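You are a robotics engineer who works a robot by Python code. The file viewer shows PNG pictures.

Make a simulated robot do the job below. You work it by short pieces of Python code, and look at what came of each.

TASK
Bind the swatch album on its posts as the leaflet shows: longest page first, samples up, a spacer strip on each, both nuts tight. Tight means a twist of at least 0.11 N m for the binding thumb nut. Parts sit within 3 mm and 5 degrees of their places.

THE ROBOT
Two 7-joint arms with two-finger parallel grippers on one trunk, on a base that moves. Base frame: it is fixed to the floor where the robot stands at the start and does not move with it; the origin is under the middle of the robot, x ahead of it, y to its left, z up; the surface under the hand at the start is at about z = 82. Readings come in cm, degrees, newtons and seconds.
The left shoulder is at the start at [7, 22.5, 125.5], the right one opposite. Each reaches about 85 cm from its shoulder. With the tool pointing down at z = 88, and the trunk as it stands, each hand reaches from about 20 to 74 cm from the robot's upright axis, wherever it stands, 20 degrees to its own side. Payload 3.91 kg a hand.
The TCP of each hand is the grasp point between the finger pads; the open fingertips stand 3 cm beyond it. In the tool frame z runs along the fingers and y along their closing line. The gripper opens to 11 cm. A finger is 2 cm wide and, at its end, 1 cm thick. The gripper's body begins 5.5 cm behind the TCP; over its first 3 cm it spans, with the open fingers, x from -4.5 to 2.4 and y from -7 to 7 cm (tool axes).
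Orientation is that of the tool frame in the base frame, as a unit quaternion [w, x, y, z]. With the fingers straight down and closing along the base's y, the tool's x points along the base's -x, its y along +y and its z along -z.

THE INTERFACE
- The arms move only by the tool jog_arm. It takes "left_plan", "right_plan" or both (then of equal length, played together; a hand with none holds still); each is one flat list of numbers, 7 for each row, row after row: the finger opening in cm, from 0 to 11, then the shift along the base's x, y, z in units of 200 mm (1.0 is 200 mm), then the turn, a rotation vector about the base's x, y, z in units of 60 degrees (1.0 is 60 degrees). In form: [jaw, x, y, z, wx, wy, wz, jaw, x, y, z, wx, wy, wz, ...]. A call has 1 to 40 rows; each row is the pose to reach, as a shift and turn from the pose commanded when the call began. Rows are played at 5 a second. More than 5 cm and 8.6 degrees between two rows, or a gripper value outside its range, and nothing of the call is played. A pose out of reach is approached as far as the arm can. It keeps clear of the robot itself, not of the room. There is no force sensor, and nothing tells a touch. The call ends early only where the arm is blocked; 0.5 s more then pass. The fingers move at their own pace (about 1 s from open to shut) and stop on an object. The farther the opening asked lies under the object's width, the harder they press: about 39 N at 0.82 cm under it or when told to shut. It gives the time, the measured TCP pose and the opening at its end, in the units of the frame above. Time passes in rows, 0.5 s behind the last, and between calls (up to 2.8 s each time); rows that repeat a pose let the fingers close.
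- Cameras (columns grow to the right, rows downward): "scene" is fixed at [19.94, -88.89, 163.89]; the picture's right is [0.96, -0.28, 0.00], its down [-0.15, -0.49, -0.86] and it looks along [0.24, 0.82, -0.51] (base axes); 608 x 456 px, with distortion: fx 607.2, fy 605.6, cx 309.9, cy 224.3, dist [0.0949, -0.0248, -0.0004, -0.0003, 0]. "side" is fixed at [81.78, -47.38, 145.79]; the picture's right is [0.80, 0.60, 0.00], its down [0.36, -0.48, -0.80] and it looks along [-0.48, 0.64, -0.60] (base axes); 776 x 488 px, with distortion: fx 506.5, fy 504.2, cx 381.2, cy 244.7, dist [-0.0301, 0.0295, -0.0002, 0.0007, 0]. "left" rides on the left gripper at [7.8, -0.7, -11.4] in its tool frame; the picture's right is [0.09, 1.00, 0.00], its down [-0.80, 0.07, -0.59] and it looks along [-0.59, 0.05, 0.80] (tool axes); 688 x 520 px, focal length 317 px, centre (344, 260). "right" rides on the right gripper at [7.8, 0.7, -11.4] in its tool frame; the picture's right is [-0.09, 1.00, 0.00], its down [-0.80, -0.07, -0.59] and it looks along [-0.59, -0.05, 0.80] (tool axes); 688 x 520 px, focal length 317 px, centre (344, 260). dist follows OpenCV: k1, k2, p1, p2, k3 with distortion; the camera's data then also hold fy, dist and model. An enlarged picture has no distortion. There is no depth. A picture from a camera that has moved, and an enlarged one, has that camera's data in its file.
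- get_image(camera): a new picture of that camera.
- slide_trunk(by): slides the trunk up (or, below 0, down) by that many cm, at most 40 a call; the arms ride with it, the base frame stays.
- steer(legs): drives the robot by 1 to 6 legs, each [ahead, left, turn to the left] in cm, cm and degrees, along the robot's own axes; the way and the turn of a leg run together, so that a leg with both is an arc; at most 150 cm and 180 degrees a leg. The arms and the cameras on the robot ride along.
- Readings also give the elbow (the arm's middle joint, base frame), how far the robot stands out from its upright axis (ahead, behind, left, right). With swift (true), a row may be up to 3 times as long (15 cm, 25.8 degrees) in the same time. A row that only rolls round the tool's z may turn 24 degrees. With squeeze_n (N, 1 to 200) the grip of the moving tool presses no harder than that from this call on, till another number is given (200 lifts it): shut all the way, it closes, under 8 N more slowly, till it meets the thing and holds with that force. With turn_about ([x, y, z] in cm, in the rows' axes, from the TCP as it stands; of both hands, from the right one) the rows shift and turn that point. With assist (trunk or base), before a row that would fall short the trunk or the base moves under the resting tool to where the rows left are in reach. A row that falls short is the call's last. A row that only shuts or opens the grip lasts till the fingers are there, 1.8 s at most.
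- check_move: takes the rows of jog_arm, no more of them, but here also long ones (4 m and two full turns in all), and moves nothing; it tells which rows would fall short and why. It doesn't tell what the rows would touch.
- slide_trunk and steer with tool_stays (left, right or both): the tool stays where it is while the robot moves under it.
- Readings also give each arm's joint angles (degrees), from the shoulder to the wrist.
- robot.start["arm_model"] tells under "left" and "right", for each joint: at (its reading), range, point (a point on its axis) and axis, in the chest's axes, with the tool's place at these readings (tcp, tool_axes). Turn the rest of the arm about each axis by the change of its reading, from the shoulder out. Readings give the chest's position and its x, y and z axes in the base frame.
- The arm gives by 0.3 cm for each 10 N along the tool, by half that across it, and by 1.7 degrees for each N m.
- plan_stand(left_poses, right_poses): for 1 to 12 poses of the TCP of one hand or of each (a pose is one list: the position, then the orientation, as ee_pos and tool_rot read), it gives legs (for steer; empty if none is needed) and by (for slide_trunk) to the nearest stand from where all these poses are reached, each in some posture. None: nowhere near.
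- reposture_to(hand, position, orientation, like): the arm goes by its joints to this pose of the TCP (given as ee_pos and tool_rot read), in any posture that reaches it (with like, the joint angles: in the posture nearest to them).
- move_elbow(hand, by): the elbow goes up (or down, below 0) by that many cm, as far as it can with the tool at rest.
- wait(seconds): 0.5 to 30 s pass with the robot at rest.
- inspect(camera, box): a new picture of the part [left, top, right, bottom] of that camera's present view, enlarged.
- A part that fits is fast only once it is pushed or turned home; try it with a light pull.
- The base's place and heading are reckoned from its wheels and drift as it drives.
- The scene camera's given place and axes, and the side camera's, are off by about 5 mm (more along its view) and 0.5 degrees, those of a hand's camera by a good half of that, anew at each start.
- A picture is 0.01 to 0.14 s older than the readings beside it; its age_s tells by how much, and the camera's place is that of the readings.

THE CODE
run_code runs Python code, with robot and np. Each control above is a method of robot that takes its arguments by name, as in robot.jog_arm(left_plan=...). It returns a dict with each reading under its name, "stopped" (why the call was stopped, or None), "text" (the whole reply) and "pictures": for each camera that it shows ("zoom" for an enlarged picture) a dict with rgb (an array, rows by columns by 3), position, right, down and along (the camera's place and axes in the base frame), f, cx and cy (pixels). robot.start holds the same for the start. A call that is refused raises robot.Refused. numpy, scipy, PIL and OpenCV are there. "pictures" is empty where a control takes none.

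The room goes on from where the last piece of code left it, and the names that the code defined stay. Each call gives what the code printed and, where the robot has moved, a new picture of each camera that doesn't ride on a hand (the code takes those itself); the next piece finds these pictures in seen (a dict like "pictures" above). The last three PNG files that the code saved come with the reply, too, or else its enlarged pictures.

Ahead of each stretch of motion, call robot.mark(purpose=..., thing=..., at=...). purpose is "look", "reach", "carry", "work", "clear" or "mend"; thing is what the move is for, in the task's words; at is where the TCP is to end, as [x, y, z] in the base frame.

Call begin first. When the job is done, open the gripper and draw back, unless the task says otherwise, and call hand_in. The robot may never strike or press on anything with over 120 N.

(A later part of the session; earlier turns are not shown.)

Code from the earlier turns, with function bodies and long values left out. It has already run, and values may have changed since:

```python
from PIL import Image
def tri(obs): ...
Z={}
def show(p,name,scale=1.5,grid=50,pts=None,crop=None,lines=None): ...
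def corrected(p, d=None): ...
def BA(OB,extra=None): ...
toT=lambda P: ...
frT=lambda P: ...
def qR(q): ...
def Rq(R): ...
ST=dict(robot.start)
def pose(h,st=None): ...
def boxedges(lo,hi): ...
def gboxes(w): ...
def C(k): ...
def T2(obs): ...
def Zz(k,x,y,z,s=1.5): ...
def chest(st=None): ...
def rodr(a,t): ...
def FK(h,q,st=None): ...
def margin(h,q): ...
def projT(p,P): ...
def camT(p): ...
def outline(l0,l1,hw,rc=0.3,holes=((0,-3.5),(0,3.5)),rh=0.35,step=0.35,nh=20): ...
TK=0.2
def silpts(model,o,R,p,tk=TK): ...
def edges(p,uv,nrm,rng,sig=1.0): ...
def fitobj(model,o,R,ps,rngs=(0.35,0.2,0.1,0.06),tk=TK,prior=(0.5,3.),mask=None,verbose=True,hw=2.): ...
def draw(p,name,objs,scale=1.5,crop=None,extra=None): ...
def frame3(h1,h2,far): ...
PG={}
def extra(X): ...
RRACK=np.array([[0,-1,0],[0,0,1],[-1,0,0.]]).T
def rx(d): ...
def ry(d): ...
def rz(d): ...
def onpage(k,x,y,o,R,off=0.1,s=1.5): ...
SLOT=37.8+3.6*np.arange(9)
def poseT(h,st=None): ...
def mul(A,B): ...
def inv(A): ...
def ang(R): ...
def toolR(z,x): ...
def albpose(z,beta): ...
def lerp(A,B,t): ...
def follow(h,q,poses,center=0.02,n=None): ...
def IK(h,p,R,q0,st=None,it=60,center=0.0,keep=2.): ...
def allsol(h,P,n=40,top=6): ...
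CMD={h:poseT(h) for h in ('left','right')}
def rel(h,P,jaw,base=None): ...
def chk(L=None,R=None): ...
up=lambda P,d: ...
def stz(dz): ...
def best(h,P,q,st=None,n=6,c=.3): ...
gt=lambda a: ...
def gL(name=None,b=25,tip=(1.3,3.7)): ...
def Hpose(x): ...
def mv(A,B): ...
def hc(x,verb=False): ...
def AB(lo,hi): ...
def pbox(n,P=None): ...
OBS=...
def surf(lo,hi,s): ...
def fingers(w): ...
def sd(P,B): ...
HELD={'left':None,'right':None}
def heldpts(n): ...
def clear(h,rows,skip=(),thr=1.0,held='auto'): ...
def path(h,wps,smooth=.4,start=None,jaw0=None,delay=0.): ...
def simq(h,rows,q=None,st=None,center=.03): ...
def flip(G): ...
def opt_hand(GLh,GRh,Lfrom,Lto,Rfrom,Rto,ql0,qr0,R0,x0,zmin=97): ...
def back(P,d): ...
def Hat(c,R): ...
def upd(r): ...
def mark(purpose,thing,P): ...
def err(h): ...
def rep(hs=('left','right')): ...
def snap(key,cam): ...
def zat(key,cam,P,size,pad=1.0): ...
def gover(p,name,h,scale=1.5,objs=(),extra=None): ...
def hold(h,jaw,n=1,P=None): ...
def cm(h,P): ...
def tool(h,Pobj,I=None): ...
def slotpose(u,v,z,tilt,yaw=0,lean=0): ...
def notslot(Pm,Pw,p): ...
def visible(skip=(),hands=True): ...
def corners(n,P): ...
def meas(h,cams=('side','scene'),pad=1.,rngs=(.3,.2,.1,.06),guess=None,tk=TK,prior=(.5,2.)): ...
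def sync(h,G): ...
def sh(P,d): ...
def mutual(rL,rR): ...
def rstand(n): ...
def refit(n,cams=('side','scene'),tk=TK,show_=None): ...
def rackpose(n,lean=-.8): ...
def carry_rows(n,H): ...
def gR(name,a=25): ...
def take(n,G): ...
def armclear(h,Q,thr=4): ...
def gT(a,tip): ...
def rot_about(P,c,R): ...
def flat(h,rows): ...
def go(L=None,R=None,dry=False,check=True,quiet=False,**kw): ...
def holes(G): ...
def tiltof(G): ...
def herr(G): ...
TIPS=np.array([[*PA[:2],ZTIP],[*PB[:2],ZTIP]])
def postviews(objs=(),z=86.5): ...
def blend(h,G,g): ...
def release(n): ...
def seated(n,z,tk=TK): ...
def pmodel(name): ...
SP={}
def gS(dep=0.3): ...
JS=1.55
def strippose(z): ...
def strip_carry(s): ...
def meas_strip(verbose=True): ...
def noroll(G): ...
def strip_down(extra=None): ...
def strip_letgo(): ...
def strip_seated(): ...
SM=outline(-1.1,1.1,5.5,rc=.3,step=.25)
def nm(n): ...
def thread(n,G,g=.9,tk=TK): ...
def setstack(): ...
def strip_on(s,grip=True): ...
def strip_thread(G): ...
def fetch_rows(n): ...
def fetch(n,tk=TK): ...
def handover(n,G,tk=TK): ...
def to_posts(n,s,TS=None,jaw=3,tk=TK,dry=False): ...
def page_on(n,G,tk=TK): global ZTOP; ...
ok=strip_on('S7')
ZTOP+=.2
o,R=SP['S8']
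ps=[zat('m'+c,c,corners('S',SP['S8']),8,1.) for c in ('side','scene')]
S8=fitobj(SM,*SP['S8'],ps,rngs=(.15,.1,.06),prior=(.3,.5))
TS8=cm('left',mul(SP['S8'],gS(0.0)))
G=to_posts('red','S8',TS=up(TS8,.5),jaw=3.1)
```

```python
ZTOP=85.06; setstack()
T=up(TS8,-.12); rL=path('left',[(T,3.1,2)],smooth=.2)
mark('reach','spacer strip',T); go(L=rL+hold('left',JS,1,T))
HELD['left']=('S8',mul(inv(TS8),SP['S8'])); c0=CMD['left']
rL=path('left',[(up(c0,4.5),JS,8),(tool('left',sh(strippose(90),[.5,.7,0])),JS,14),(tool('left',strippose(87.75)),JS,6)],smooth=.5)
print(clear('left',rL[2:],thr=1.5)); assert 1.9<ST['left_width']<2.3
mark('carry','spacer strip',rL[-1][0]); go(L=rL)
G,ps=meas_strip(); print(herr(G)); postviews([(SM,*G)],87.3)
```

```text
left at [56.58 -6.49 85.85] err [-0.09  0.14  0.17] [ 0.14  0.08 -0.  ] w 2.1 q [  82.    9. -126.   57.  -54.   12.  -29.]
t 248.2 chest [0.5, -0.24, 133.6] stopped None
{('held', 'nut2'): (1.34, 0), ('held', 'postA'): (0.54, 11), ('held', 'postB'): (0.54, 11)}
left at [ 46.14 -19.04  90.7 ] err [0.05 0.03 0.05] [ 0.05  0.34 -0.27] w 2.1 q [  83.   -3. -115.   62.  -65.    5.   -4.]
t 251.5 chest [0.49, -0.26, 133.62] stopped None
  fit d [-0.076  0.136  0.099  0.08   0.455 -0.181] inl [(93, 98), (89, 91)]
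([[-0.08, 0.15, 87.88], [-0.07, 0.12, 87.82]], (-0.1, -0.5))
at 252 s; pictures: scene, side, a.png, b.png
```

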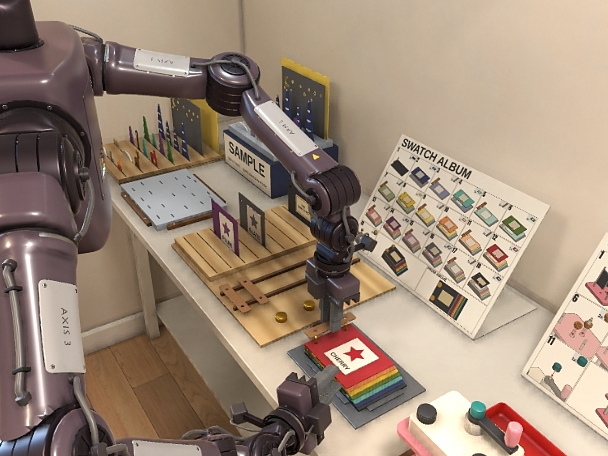

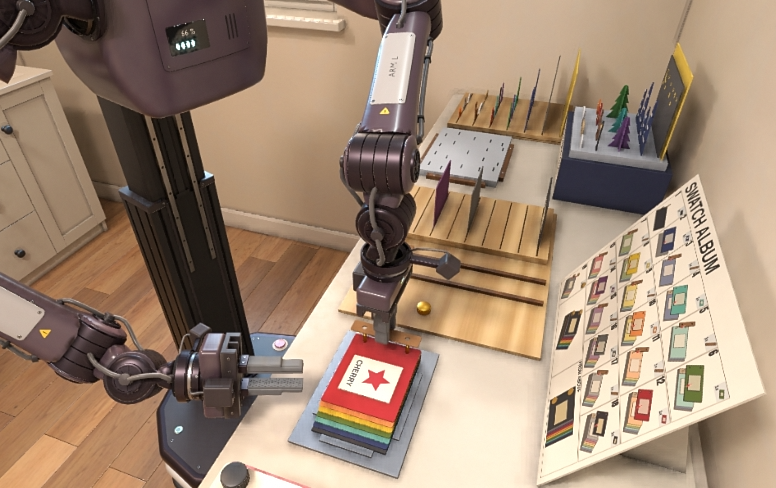

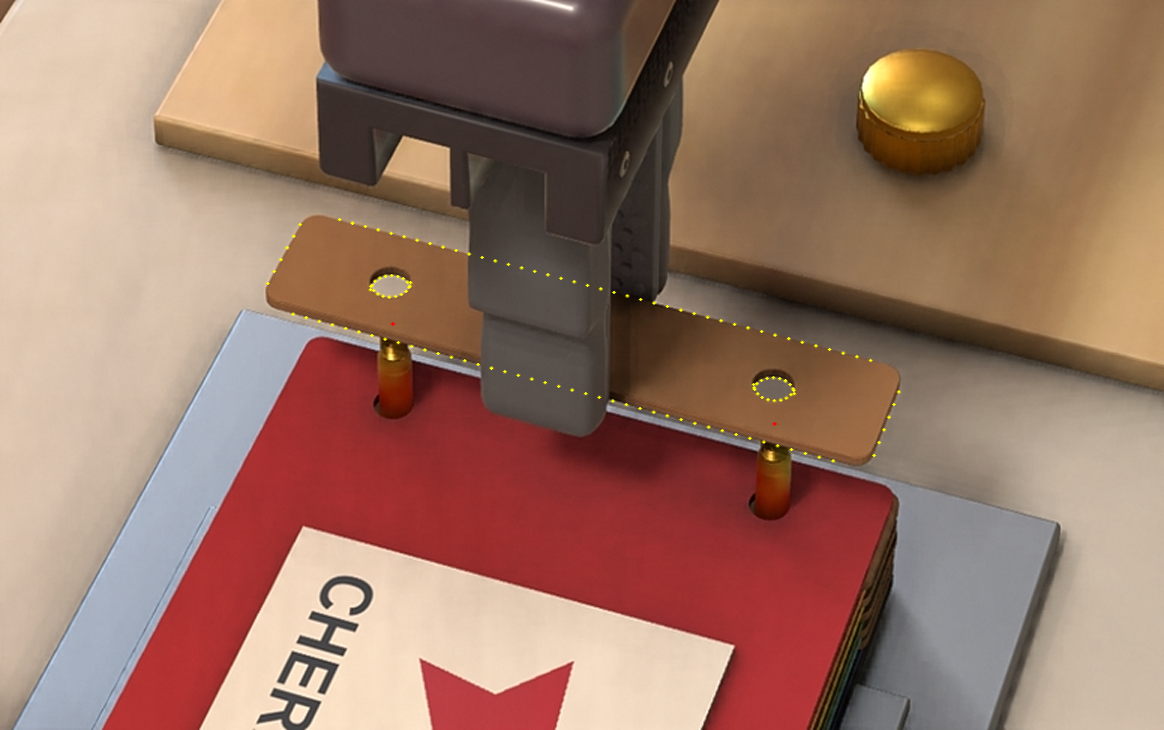

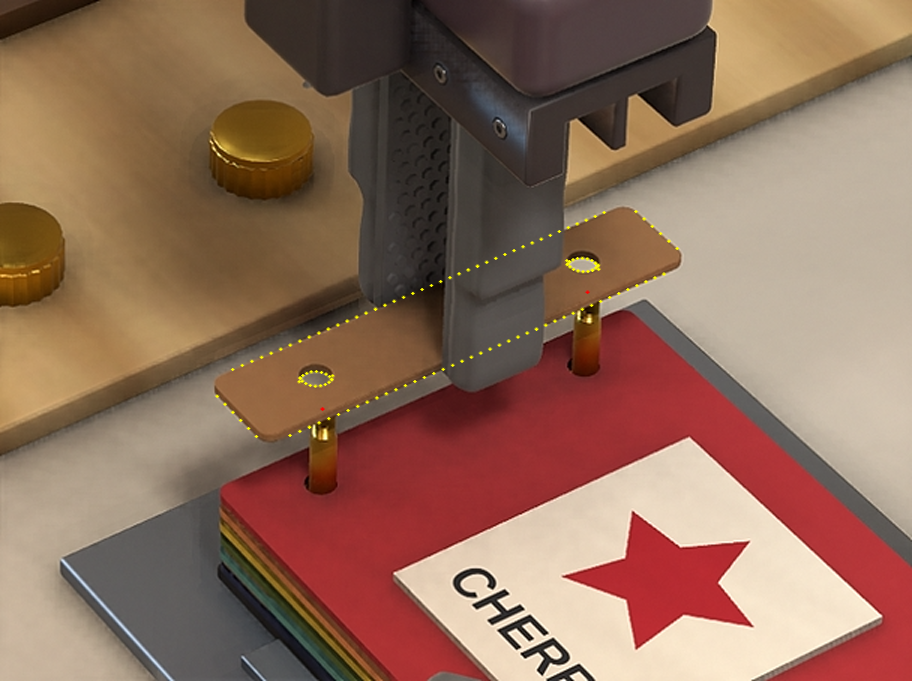

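```python
ok=strip_thread(G); assert ok; ZTOP+=.2; setstack()
for n,i,v in (('purple',2,27.95),('grey',4,27.6)):
    R=ry(-2)@RRACK; PG[n]=(np.array([SLOT[i],v,83.04])+5.5*R[:,1],R); OBS[n]=pbox(n)
    ps=[zat('m'+c,c,corners(n,PG[n]),8) for c in ('side','scene')]
    PG[n]=fitobj(pmodel(n),*PG[n],ps,mask=visible([n]),rngs=(.25,.15,.06),prior=(.3,.5)); OBS[n]=pbox(n); print(n,corners(n,PG[n]).round(2).tolist()); draw(ps[1],'a.png' if n=='purple' else 'b.png',[(pmodel(n),*PG[n])])
```

```text
fit d [ 0.04  -0.08  -0.017 -0.627  0.05   0.156] inl [(73, 75), (70, 71)]
([[0.03, -0.09, 85.89], [0.05, -0.07, 85.88]], (0.6, -0.0)) aim 85.9 err [ 0.109 -0.099  0.125]
left at [ 46.05 -19.18  93.81] err [-0.08  0.    0.08] [0.1  0.26 0.05] w 3.01 q [  87.   -2. -113.   66.  -67.    6.   -2.]
t 256.8 chest [0.39, -0.27, 133.77] stopped None
  fit d [-0.048 -0.109 -0.007 -0.479  0.226  0.145] inl [(99, 109), (105, 107)]
strip seated? ([[-0.05, -0.12, 85.17], [-0.04, -0.1, 85.14]], (0.5, -0.2))
  fit d [0.212 0.012 0.023 0.12  1.994 0.054] inl [(104, 112), (81, 123)]
purple [[45.02, 29.07, 83.06], [45.02, 29.05, 94.06], [45.03, 16.17, 83.04], [45.03, 16.15, 94.04]]
  fit d [ 0.19  -0.137  0.015  0.064  2.019  0.067] inl [(81, 88), (79, 122)]
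grey [[52.19, 28.57, 83.05], [52.2, 28.56, 94.05], [52.21, 16.27, 83.04], [52.21, 16.26, 94.04]]
at 257 s; pictures: scene, side, c.png, a.png, b.png
```

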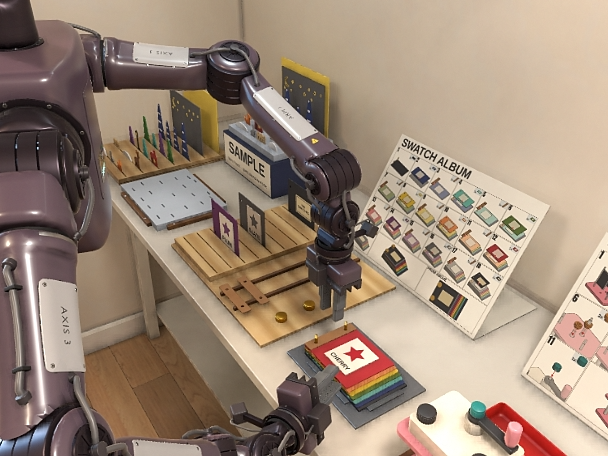

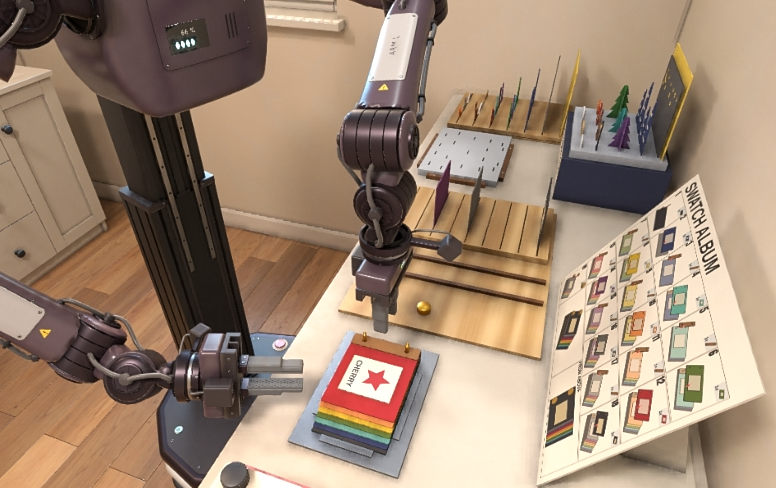

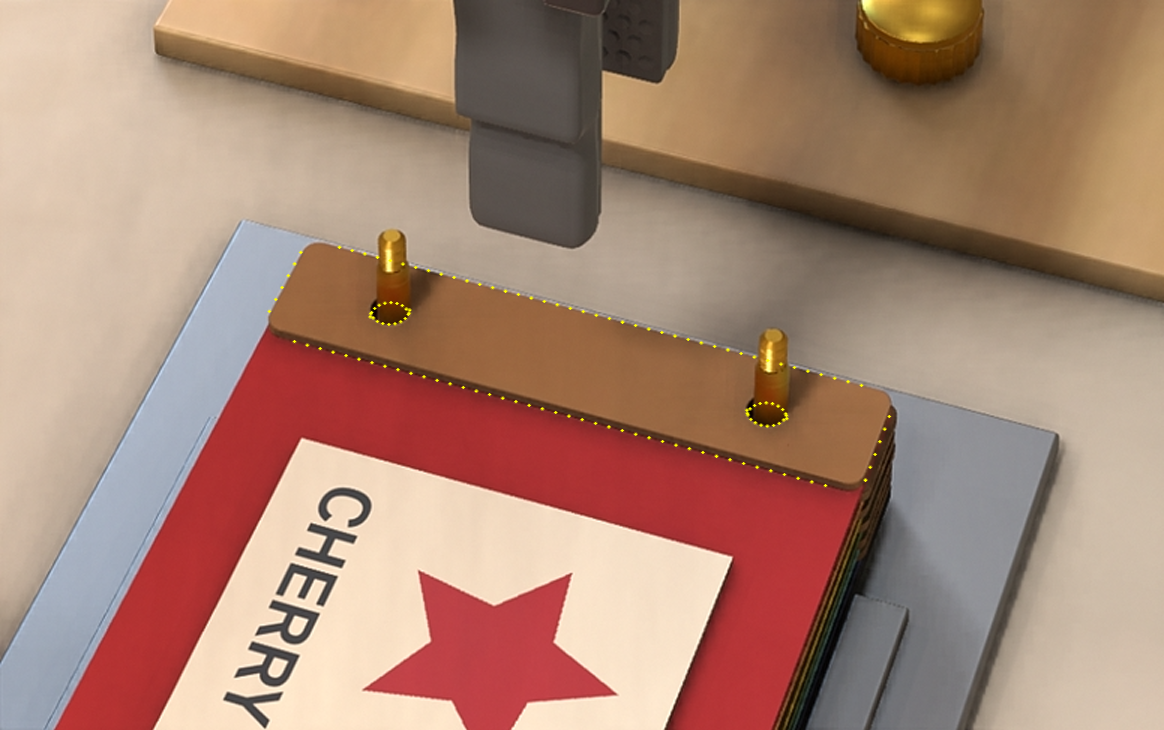

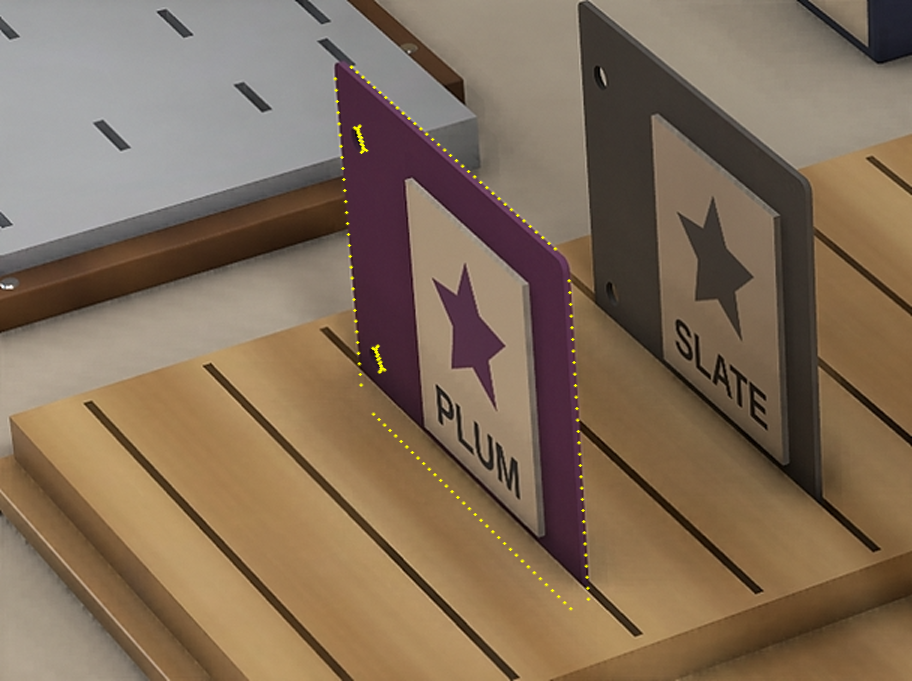

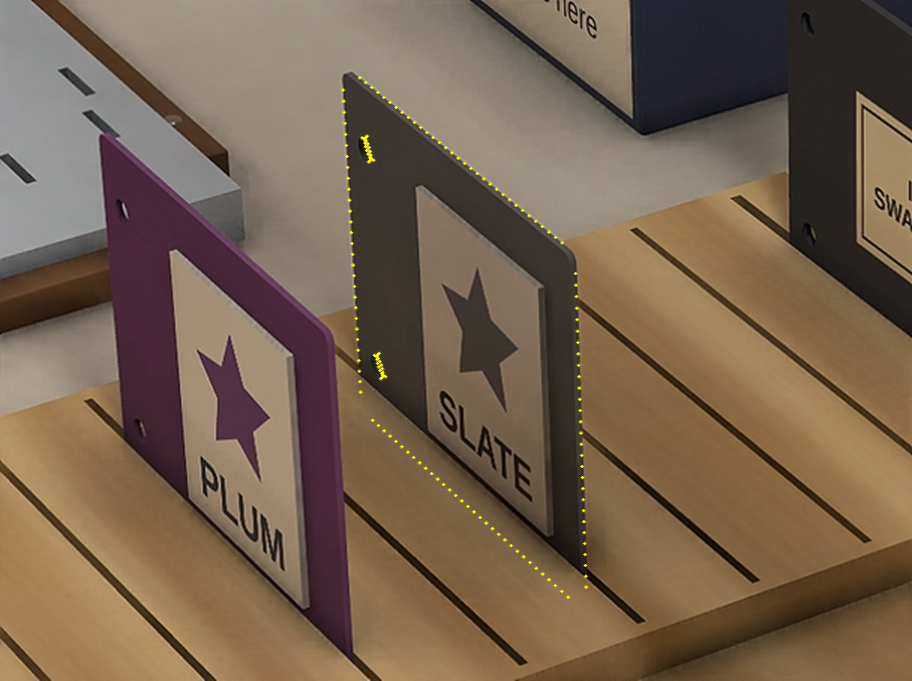

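```python
def thread(n,G,g=.9,tk=TK):
    blend('right',G,g)
    d=gR(n)[0][0]; zf=max(88.55-d*np.sin(np.radians(13)),ZTOP+tk/2+.37); b=max(10,np.degrees(np.arcsin((88.55-zf)/d)))
    rR=path('right',[(tool('right',albpose(87.55,10)),0,1.5,5),(tool('right',albpose(86.8,10)),0,1.6,5),(tool('right',albpose(zf,b)),0,1.2,5)],smooth=.2); print(clear('right',rR,skip=['postA','postB'],thr=.8))
    mark('carry',nm(n),rR[-1][0]); go(R=rR,quiet=True)
    G,ps=meas('right',tk=tk); print(herr(G),'aim',zf,b)
    if holes(G)[:,2].max()>zf+.3 or np.abs(holes(G)[:,:2]-TIPS[:,:2]).max()>.17: postviews(); print('NOT ON'); return False
    return True
def rackpose(n,lean=0):
    o,R=PG[n]; i=int(np.argmin(np.abs(SLOT-o[0]))); b=np.array([SLOT[i]-.02,o[1],83.04]); return b+5.5*RRACK[:,1],RRACK
G=fetch('purple'); handover('purple',G); Image.open('c.png').save('s.png')
G=to_posts('purple','S2'); print(page_on('purple',G)); Image.open('s.png').save('c.png'); rep()
```

```text
{('fing', 'purple'): (0.55, 19)}
 sim left 20 rows; end [  70.   96. -108.   98.  -38.   35.   23.] min margin [ 84.  23.  34.  34.  17.  80. 148.] err 0.0
{}
w 0.13 (array([-0.043, -0.098, -0.168]), array([-0.07 ,  0.276,  0.287]))
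{} {'hands': (17.94, 16), 'right-purple': (4.89, 16)}
 sim left 17 rows; end [ 65.  60. -94.  96. -24.  55.  95.] min margin [91. 48. 38. 27. 40. 60. 77.] err 0.0
  fit d [ 0.279  0.018  0.182  0.293 -0.022 -0.269] inl [(125, 126), (96, 137)]
[ 0.172 -0.06   0.23 ] [ 0.135  0.008 -0.193]
right at [ 36.53 -19.37 101.36] err [-0.22  0.   -0.01] [ 0.07  0.06 -0.2 ] w 0.1 q [ 12.  51. -67.  96.  26.  51. 105.]
t 269.4 chest [0.54, -0.03, 133.55] stopped None
  fit d [ 0.021  0.009  0.07  -0.06   0.037 -0.147] inl [(112, 115), (76, 124)]
shift [0.021 0.009 0.07 ] 0.16316152909395537
{} {} {'hands': (12.08, 0), 'left-purple': (0.88, 0)}
 sim left 19 rows; end [  80.   38. -119.  103.  -56.  -16.   80.] min margin [81. 61. 27. 34. 24. 56. 76.] err 0.0
{}
  fit d [ 0.112  0.043 -0.151  0.567  0.1    0.198] inl [(150, 155), (147, 159)]
([[-0.07, 0.05, 87.73], [-0.06, 0.09, 87.75]], (9.5, 0.2))
{('held', 'stack'): (0.34, 6)}
  fit d [-0.012  0.079  0.104  0.013  0.241  0.1  ] inl [(109, 129), (127, 134)]
([[-0.01, -0.06, 86.15], [0.0, -0.07, 86.1]], (12.6, -0.4)) aim 85.94779886956756 12.999999999999993
right at [ 34.92 -32.1   89.68] err [ 0.01 -0.03 -0.1 ] [ 0.18  0.09 -0.09] w 2.2 q [ -1.  58. -58.  93.  28.  28. 124.]
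t 278.7 chest [0.44, -0.09, 133.35] stopped None
  fit d [-0.04   0.012 -0.044 -0.288 -0.004 -0.033] inl [(118, 134), (123, 132)]
purple seated? ([[-0.04, 0.01, 85.32], [-0.03, 0.01, 85.32]], (0.3, 0.0))
True
left at [41.43  3.66 86.24] err [-0.17 -0.24 -0.08] [-0.04  0.25  0.34] w 3.03 q [  85.   35. -126.  105.  -52.  -13.   84.]
right at [ 34.92 -32.1   89.68] err [ 0.01 -0.03 -0.1 ] [ 0.18  0.09 -0.09] w 2.2 q [ -1.  58. -58.  93.  28.  28. 124.]
t 278.7 chest [0.44, -0.09, 133.35] stopped None
at 279 s; pictures: scene, side, a.png, b.png, c.png
```

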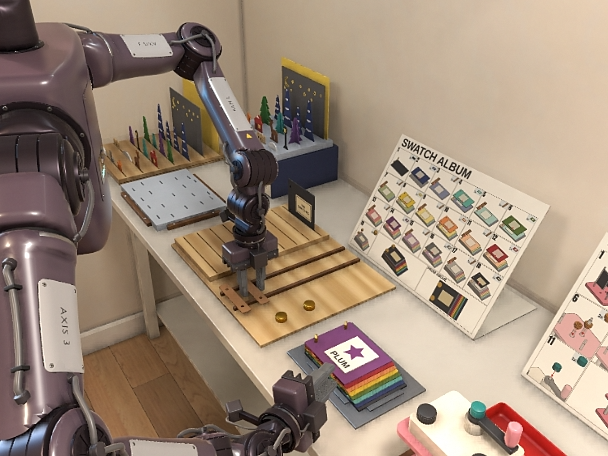

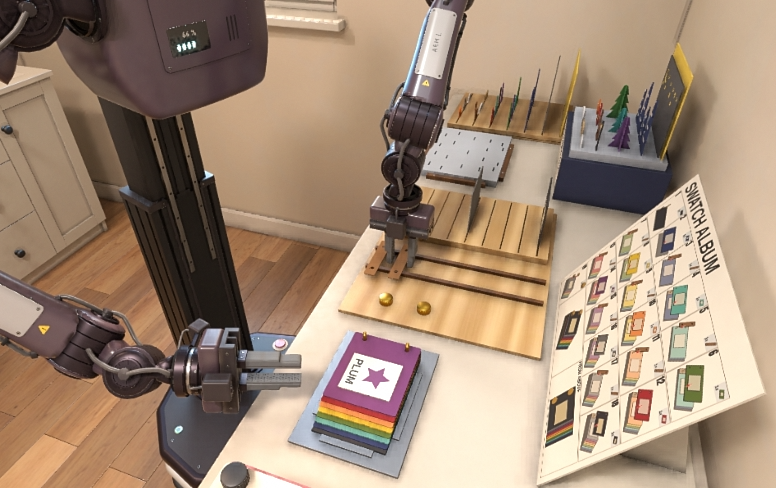

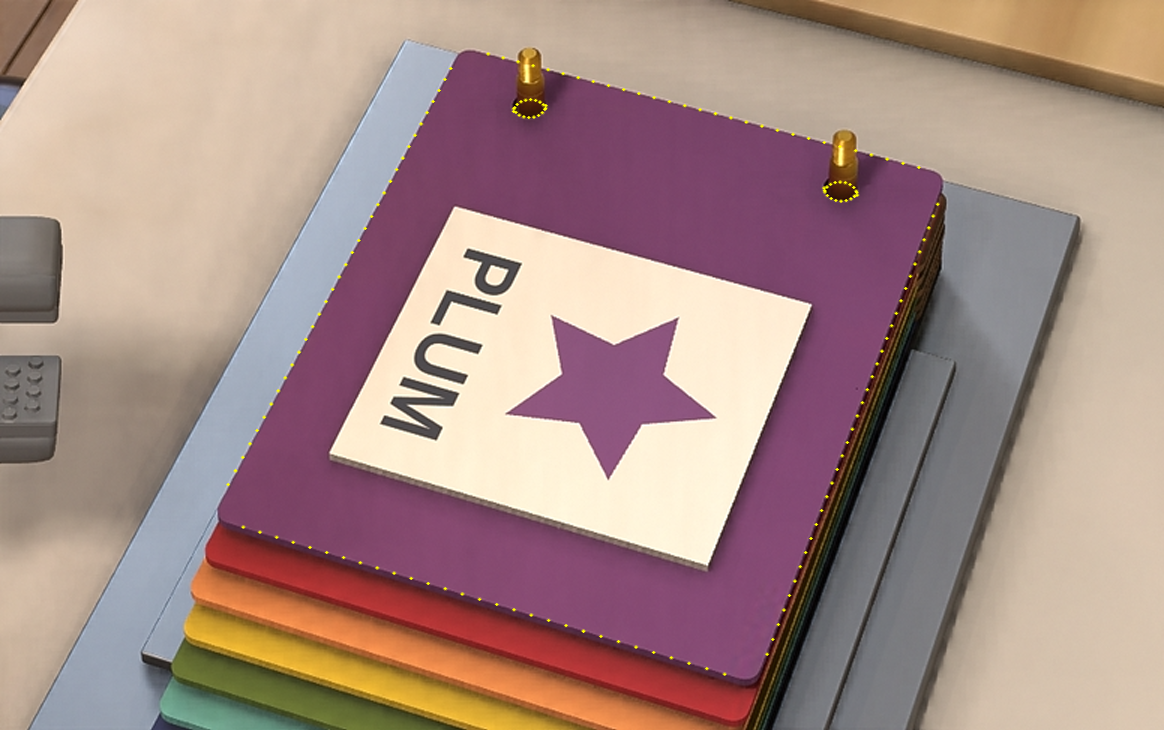

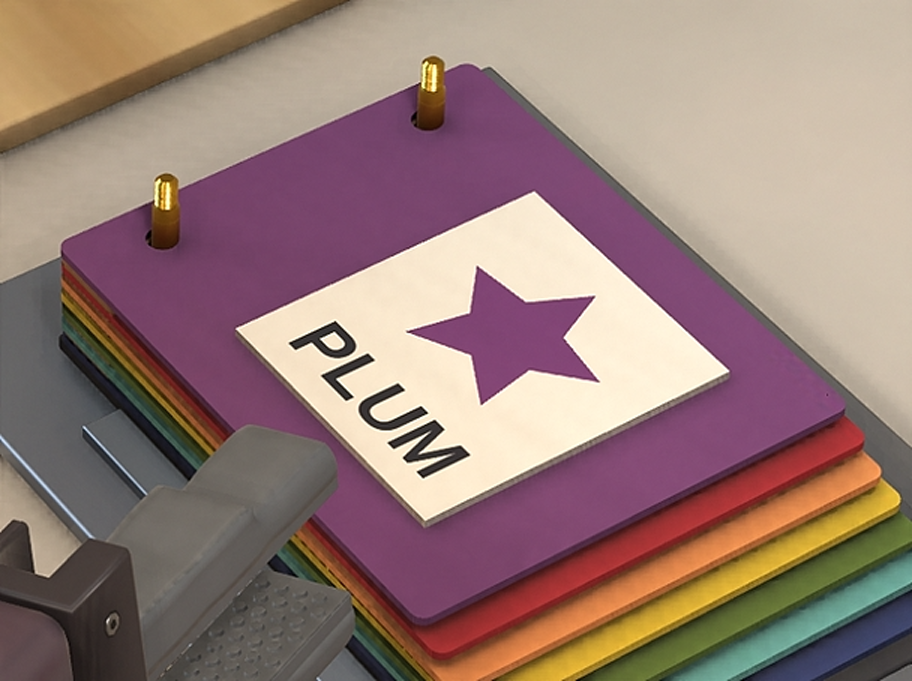

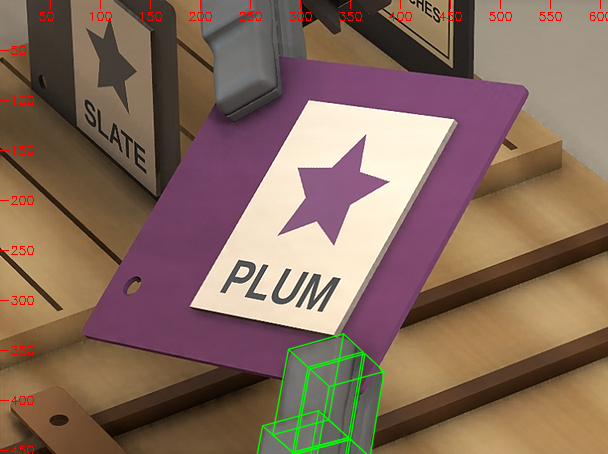

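```python
ZTOP=85.45; setstack()
ok=strip_on('S2'); assert ok; ZTOP+=.2; setstack(); Image.open('c.png').resize((776,487)).save('s.png')
G=fetch('grey'); handover('grey',G); Image.open('s.png').save('a.png')
Gg=G
cb=np.array([[66.6,v,z] for v in(15.5,29) for z in (84,94)]); zat('bs','side',cb,8); zat('bc','scene',cb,8); show(Z['bs'],'b.png'); show(Z['bc'],'c.png')
```

```text
w 2.12
{} {'hands': (9.3, 17), 'right-S2': (10.43, 17)}
  fit d [ 0.     0.085 -0.019 -0.449  0.15   0.011] inl [(93, 98), (89, 92)]
([[-0.01, 0.08, 87.74], [0.01, 0.09, 87.72]], (0.5, -0.1))
  fit d [-0.007  0.059  0.431 -0.424  0.619 -0.203] inl [(66, 68), (67, 70)]
([[-0.01, 0.07, 86.52], [-0.0, 0.05, 86.44]], (0.4, -0.6)) aim 86.05 err [0.056 0.015 0.444]
NOT ON
Traceback (most recent call last):
  File "code75", line 3, in <module>
    ok=strip_on('S2'); assert ok; ZTOP+=.2; setstack(); Image.open('c.png').resize((776,487)).save('s.png')
                              ^^
AssertionError
at 286 s; pictures: scene, side, a.png, b.png
```

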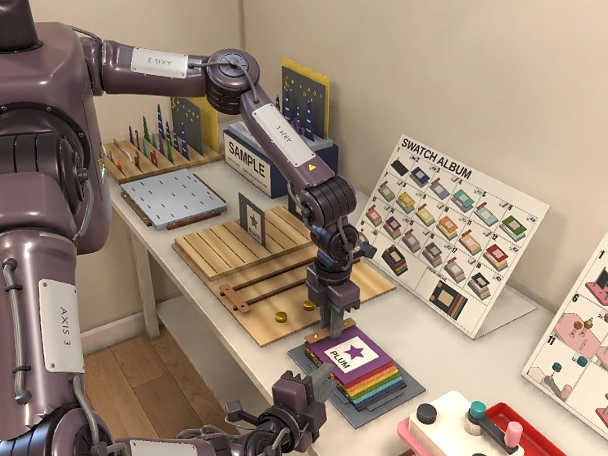

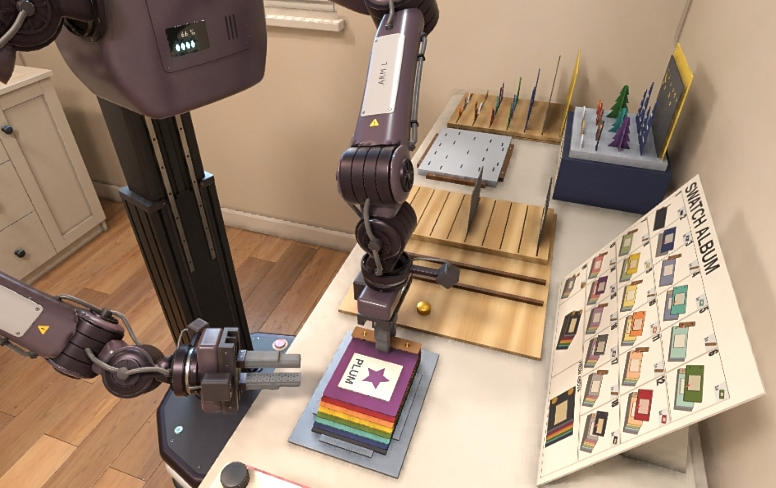

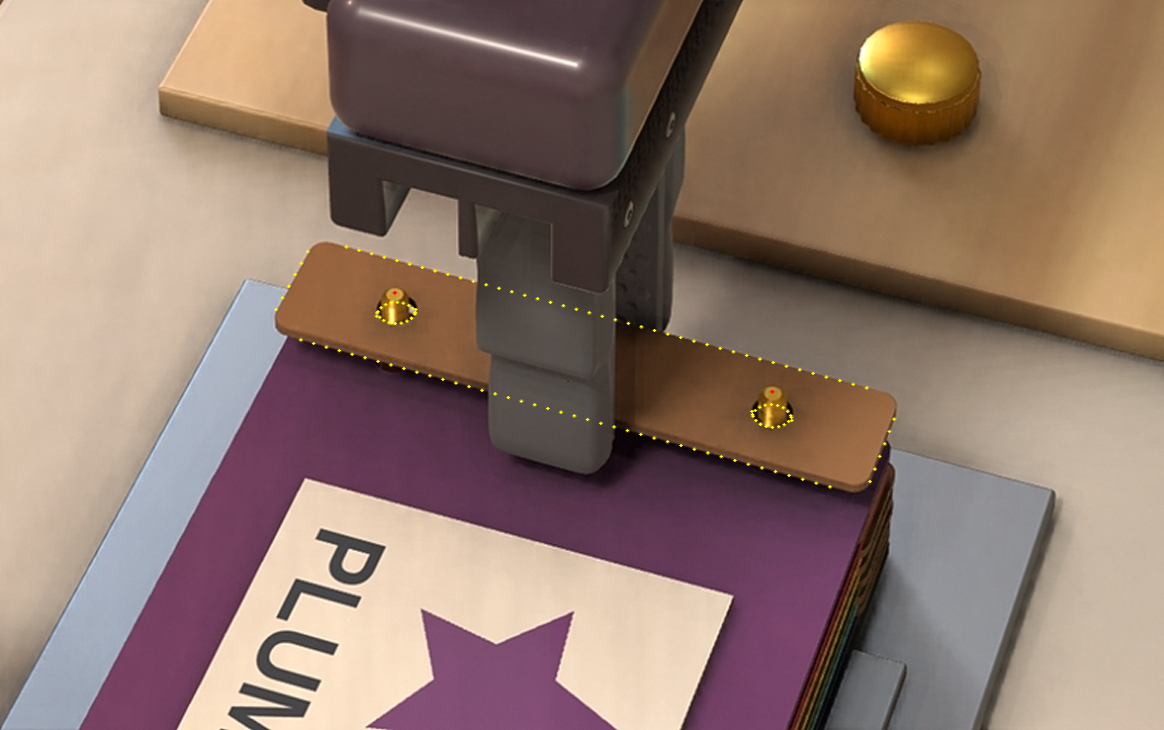

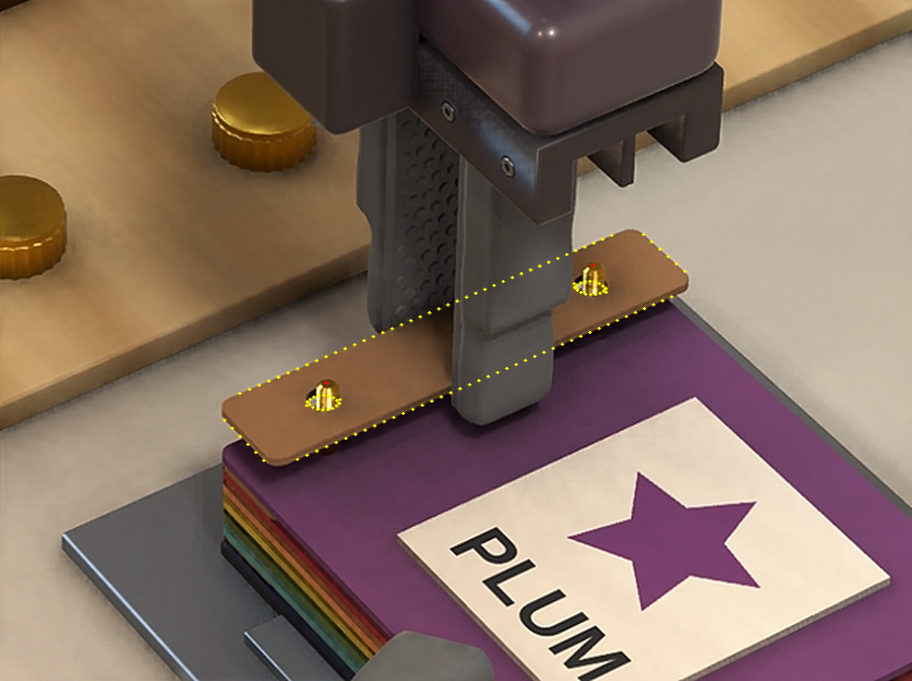

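```python
c0=CMD['left']
rL=path('left',[(sh(c0,[0,-.06,.38]),JS,1.5),(sh(c0,[0,-.2,.3]),JS,.6),(sh(c0,[0,-.08,0]),JS,1.)],smooth=.1)
mark('mend','spacer strip',rL[-1][0]); go(L=rL)
G,ps=meas_strip(); print(herr(G)); postviews([])
```

```text
left at [ 46.2  -19.08  88.58] err [ 0.02  0.02 -0.09] [ 0.3  -0.16  0.08] w 2.12 q [  85.   -7. -124.   62.  -58.   11.    1.]
t 287.0 chest [0.53, -0.24, 133.4] stopped None
  fit d [-0.004  0.153 -0.029 -0.407  0.59  -0.088] inl [(56, 62), (62, 63)]
([[-0.01, 0.08, 86.06], [0.0, 0.07, 85.99]], (0.4, -0.6))
at 287 s; pictures: scene, side, a.png, b.png
```

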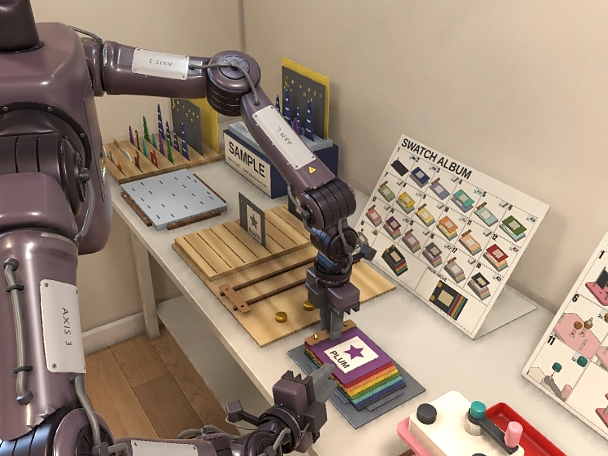

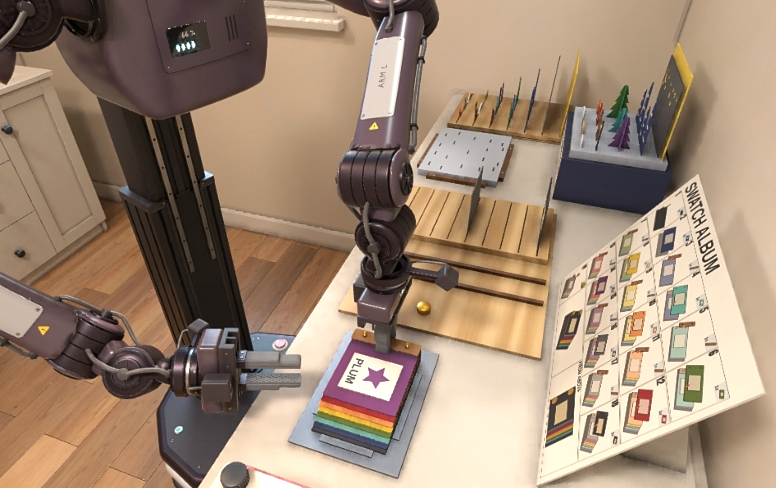

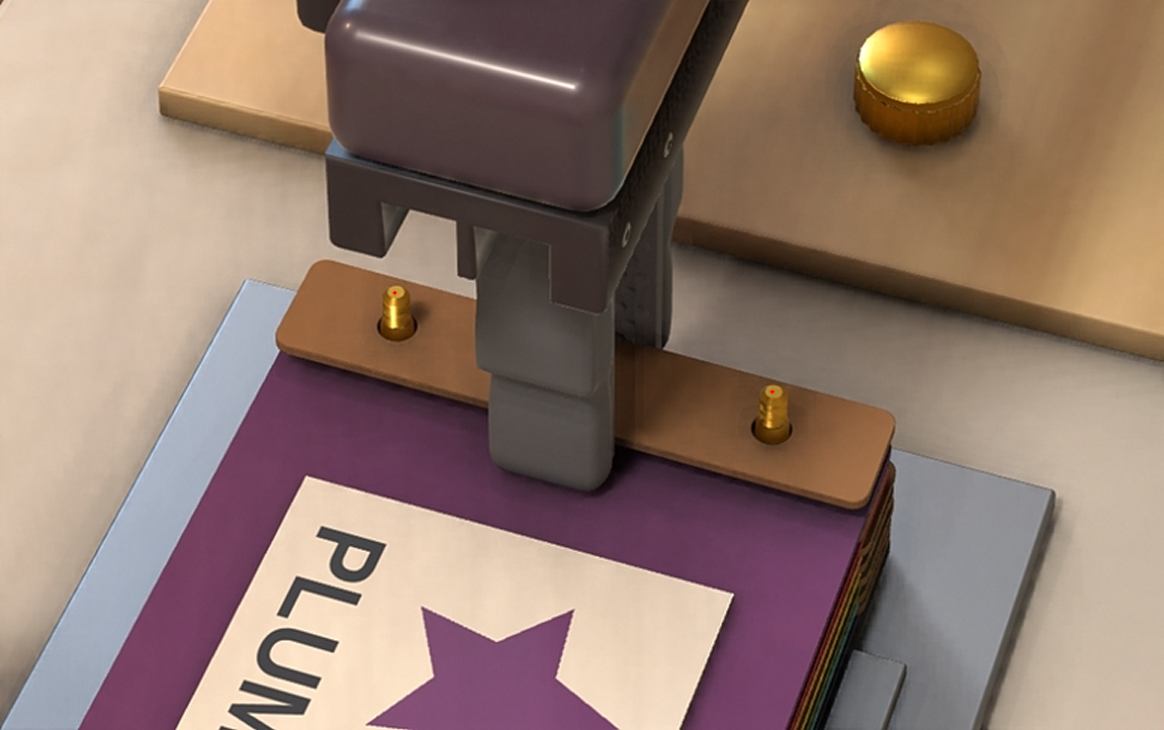

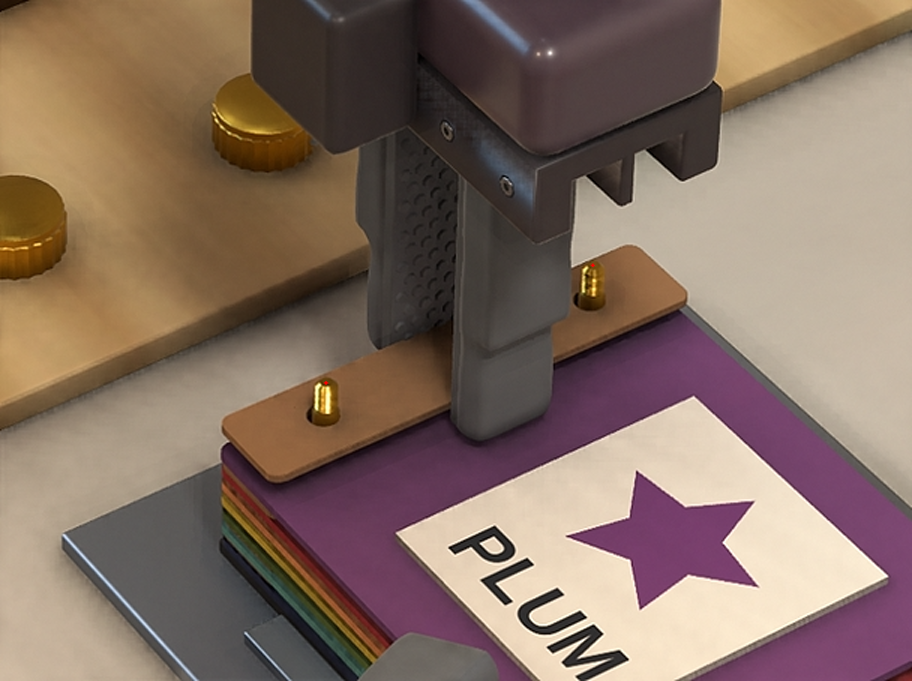

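```python
strip_letgo(); Gs=strip_seated(); assert abs(Gs[0][2]-ZTOP-.1)<.12; ZTOP+=.2; setstack(); Image.open('c.png').resize((776,487)).save('s.png')
G=fetch('grey'); handover('grey',G); Image.open('s.png').save('a.png')
cb=np.array([[66.6,v,z] for v in(15.5,29) for z in (84,94)]); zat('bs','side',cb,8); zat('bc','scene',cb,8); show(Z['bs'],'b.png'); show(Z['bc'],'c.png')
```

```text
left at [ 46.41 -19.    94.13] err [ 0.24  0.1  -0.04] [ 0.21 -0.03  0.21] w 3.01 q [  92.   -4. -120.   69.  -62.   12.    2.]
t 289.1 chest [0.53, -0.24, 133.39] stopped None
  fit d [ 0.057  0.058 -0.014 -0.321  0.203  0.087] inl [(100, 102), (94, 95)]
strip seated? ([[0.05, 0.05, 85.55], [0.06, 0.06, 85.52]], (0.3, -0.2))
{('fing', 'grey'): (0.57, 19)}
 sim left 20 rows; end [  77.   85. -111.   85.  -41.   40.   24.] min margin [ 78.  22.  28.  43.  22.  75. 148.] err 0.0
{}
w 0.15 (array([-0.066, -0.013, -0.008]), array([0.071, 0.015, 0.113]))
{} {'hands': (17.56, 15), 'right-grey': (4.89, 15)}
 sim left 16 rows; end [ 63.  60. -92.  96. -25.  55.  94.] min margin [88. 60. 36. 40. 37. 60. 78.] err 0.0
  fit d [ 0.175 -0.025  0.106  0.333  0.048 -0.29 ] inl [(118, 123), (79, 127)]
[ 0.097 -0.054  0.249] [ 0.366  0.008 -0.317]
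right at [ 36.48 -18.87 101.07] err [-0.04 -0.07 -0.09] [-0.02 -0.17  0.23] w 0.05 q [ 13.  50. -68.  96.  27.  51. 105.]
t 301.1 chest [0.4, 0.11, 133.42] stopped None
  fit d [ 0.039  0.011 -0.058  0.288 -0.139  0.145] inl [(108, 110), (69, 119)]
shift [ 0.039  0.011 -0.058] 0.3512831796651284
at 301 s; pictures: scene, side, a.png, b.png, c.png
```

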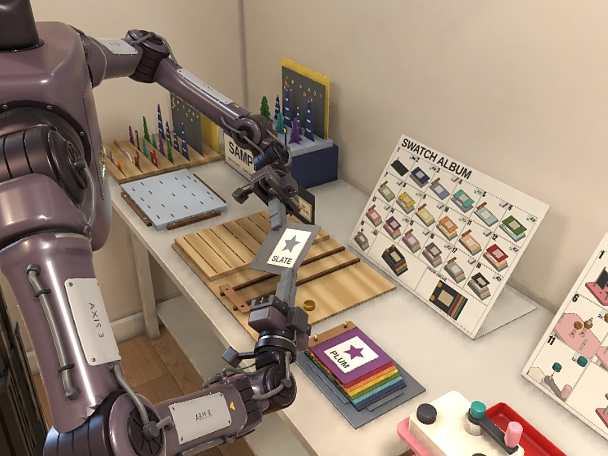

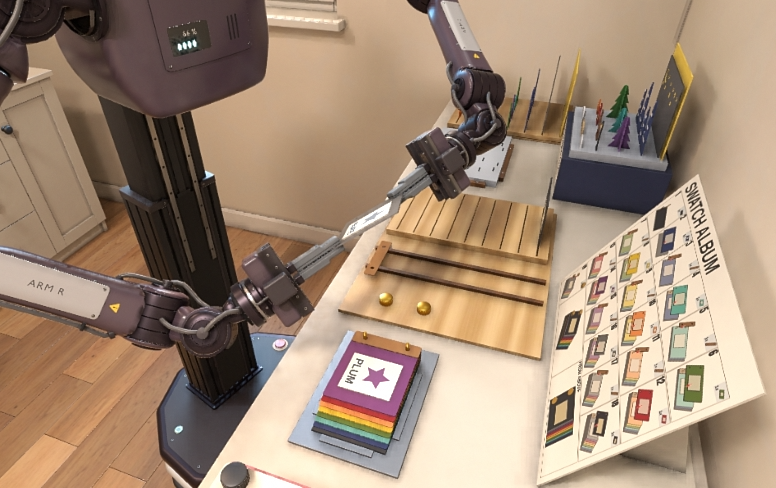

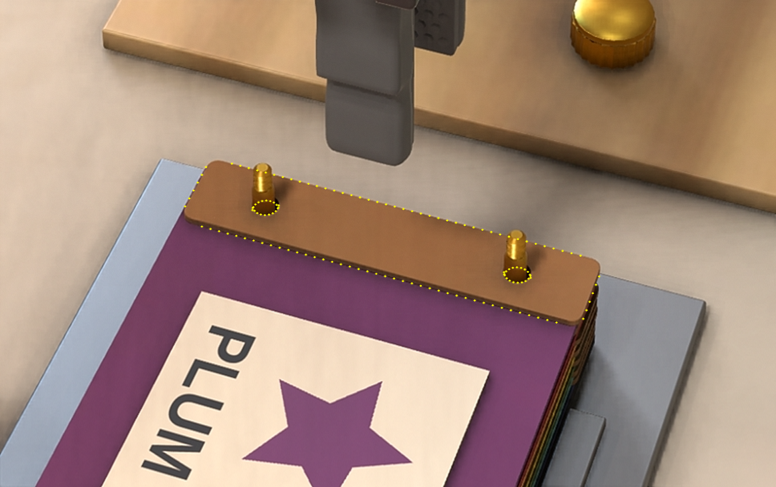

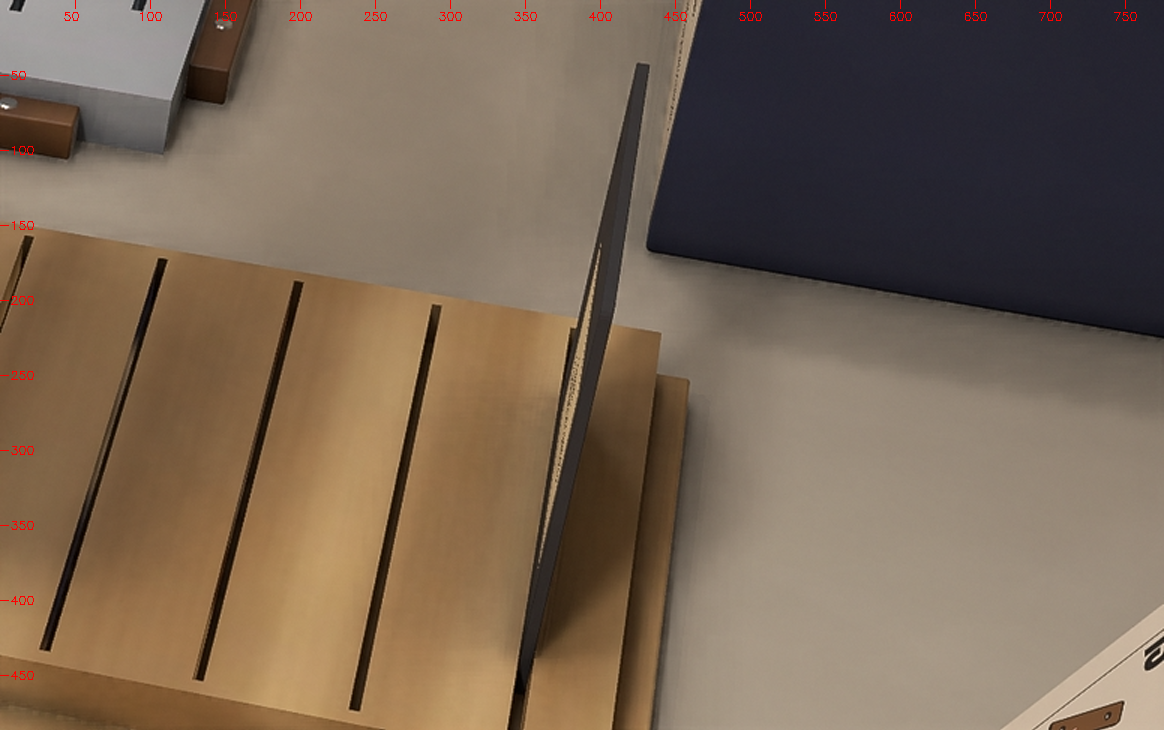

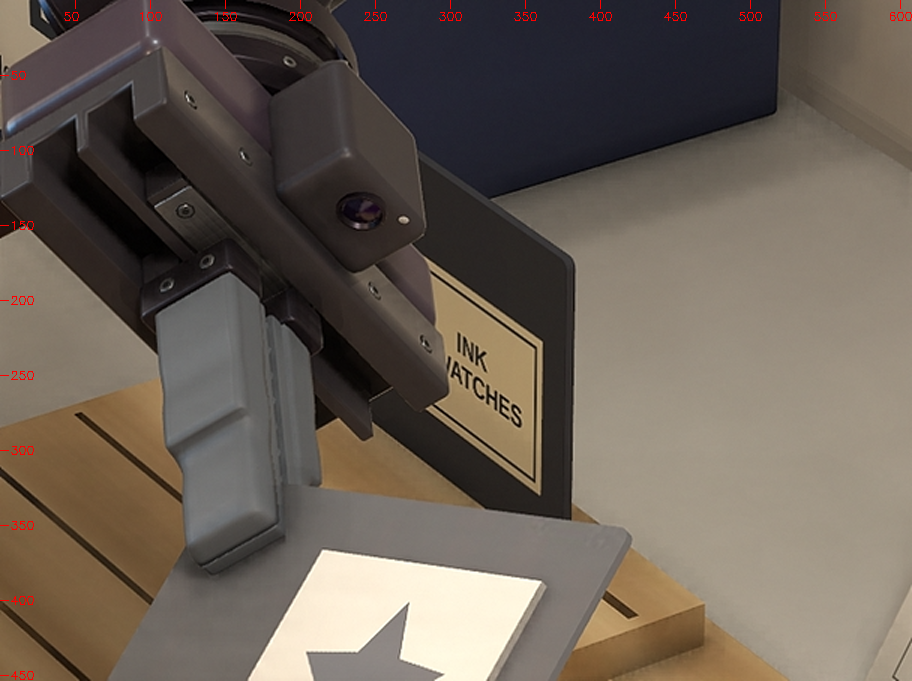

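```python
G=to_posts('grey','S1'); print(page_on('grey',G)); rep()
zat('bc','scene',cb,8); show(Z['bc'],'c.png')
```

```text
{} {} {'hands': (11.73, 0), 'left-grey': (0.85, 2)}
 sim left 19 rows; end [  78.   37. -120.  110.  -57.  -21.   87.] min margin [82. 60. 27. 27. 23. 56. 75.] err 0.0
{}
  fit d [-0.     0.139  0.137  0.197  0.202 -0.029] inl [(140, 151), (143, 150)]
([[-0.08, -0.13, 88.02], [-0.07, -0.11, 88.0]], (9.7, -0.1))
{('held', 'stack'): (0.13, 7)}
  fit d [ 0.254  0.146 -0.066 -0.377  0.118 -0.222] inl [(124, 126), (121, 126)]
([[-0.02, 0.0, 86.12], [-0.01, -0.05, 86.09]], (12.9, -0.2)) aim 86.12 12.800472765780647
right at [ 35.05 -31.44  89.67] err [ 0.05 -0.09 -0.01] [ 0.26  0.03 -0.26] w 2.15 q [  0.  58. -61.  93.  30.  28. 123.]
t 310.3 chest [0.46, -0.07, 133.61] stopped None
  fit d [-0.036 -0.017 -0.028 -0.357 -0.    -0.641] inl [(115, 137), (124, 128)]
grey seated? ([[-0.04, 0.02, 85.72], [-0.03, -0.06, 85.72]], (0.4, 0.0))
True
left at [37.19  3.56 86.37] err [0.23 0.05 0.05] [-0.04  0.25  0.27] w 3.02 q [  82.   36. -125.  110.  -54.  -19.   89.]
right at [ 35.05 -31.44  89.67] err [ 0.05 -0.09 -0.01] [ 0.26  0.03 -0.26] w 2.15 q [  0.  58. -61.  93.  30.  28. 123.]
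t 310.3 chest [0.46, -0.07, 133.61] stopped None
at 310 s; pictures: scene, side, a.png, b.png, c.png
```

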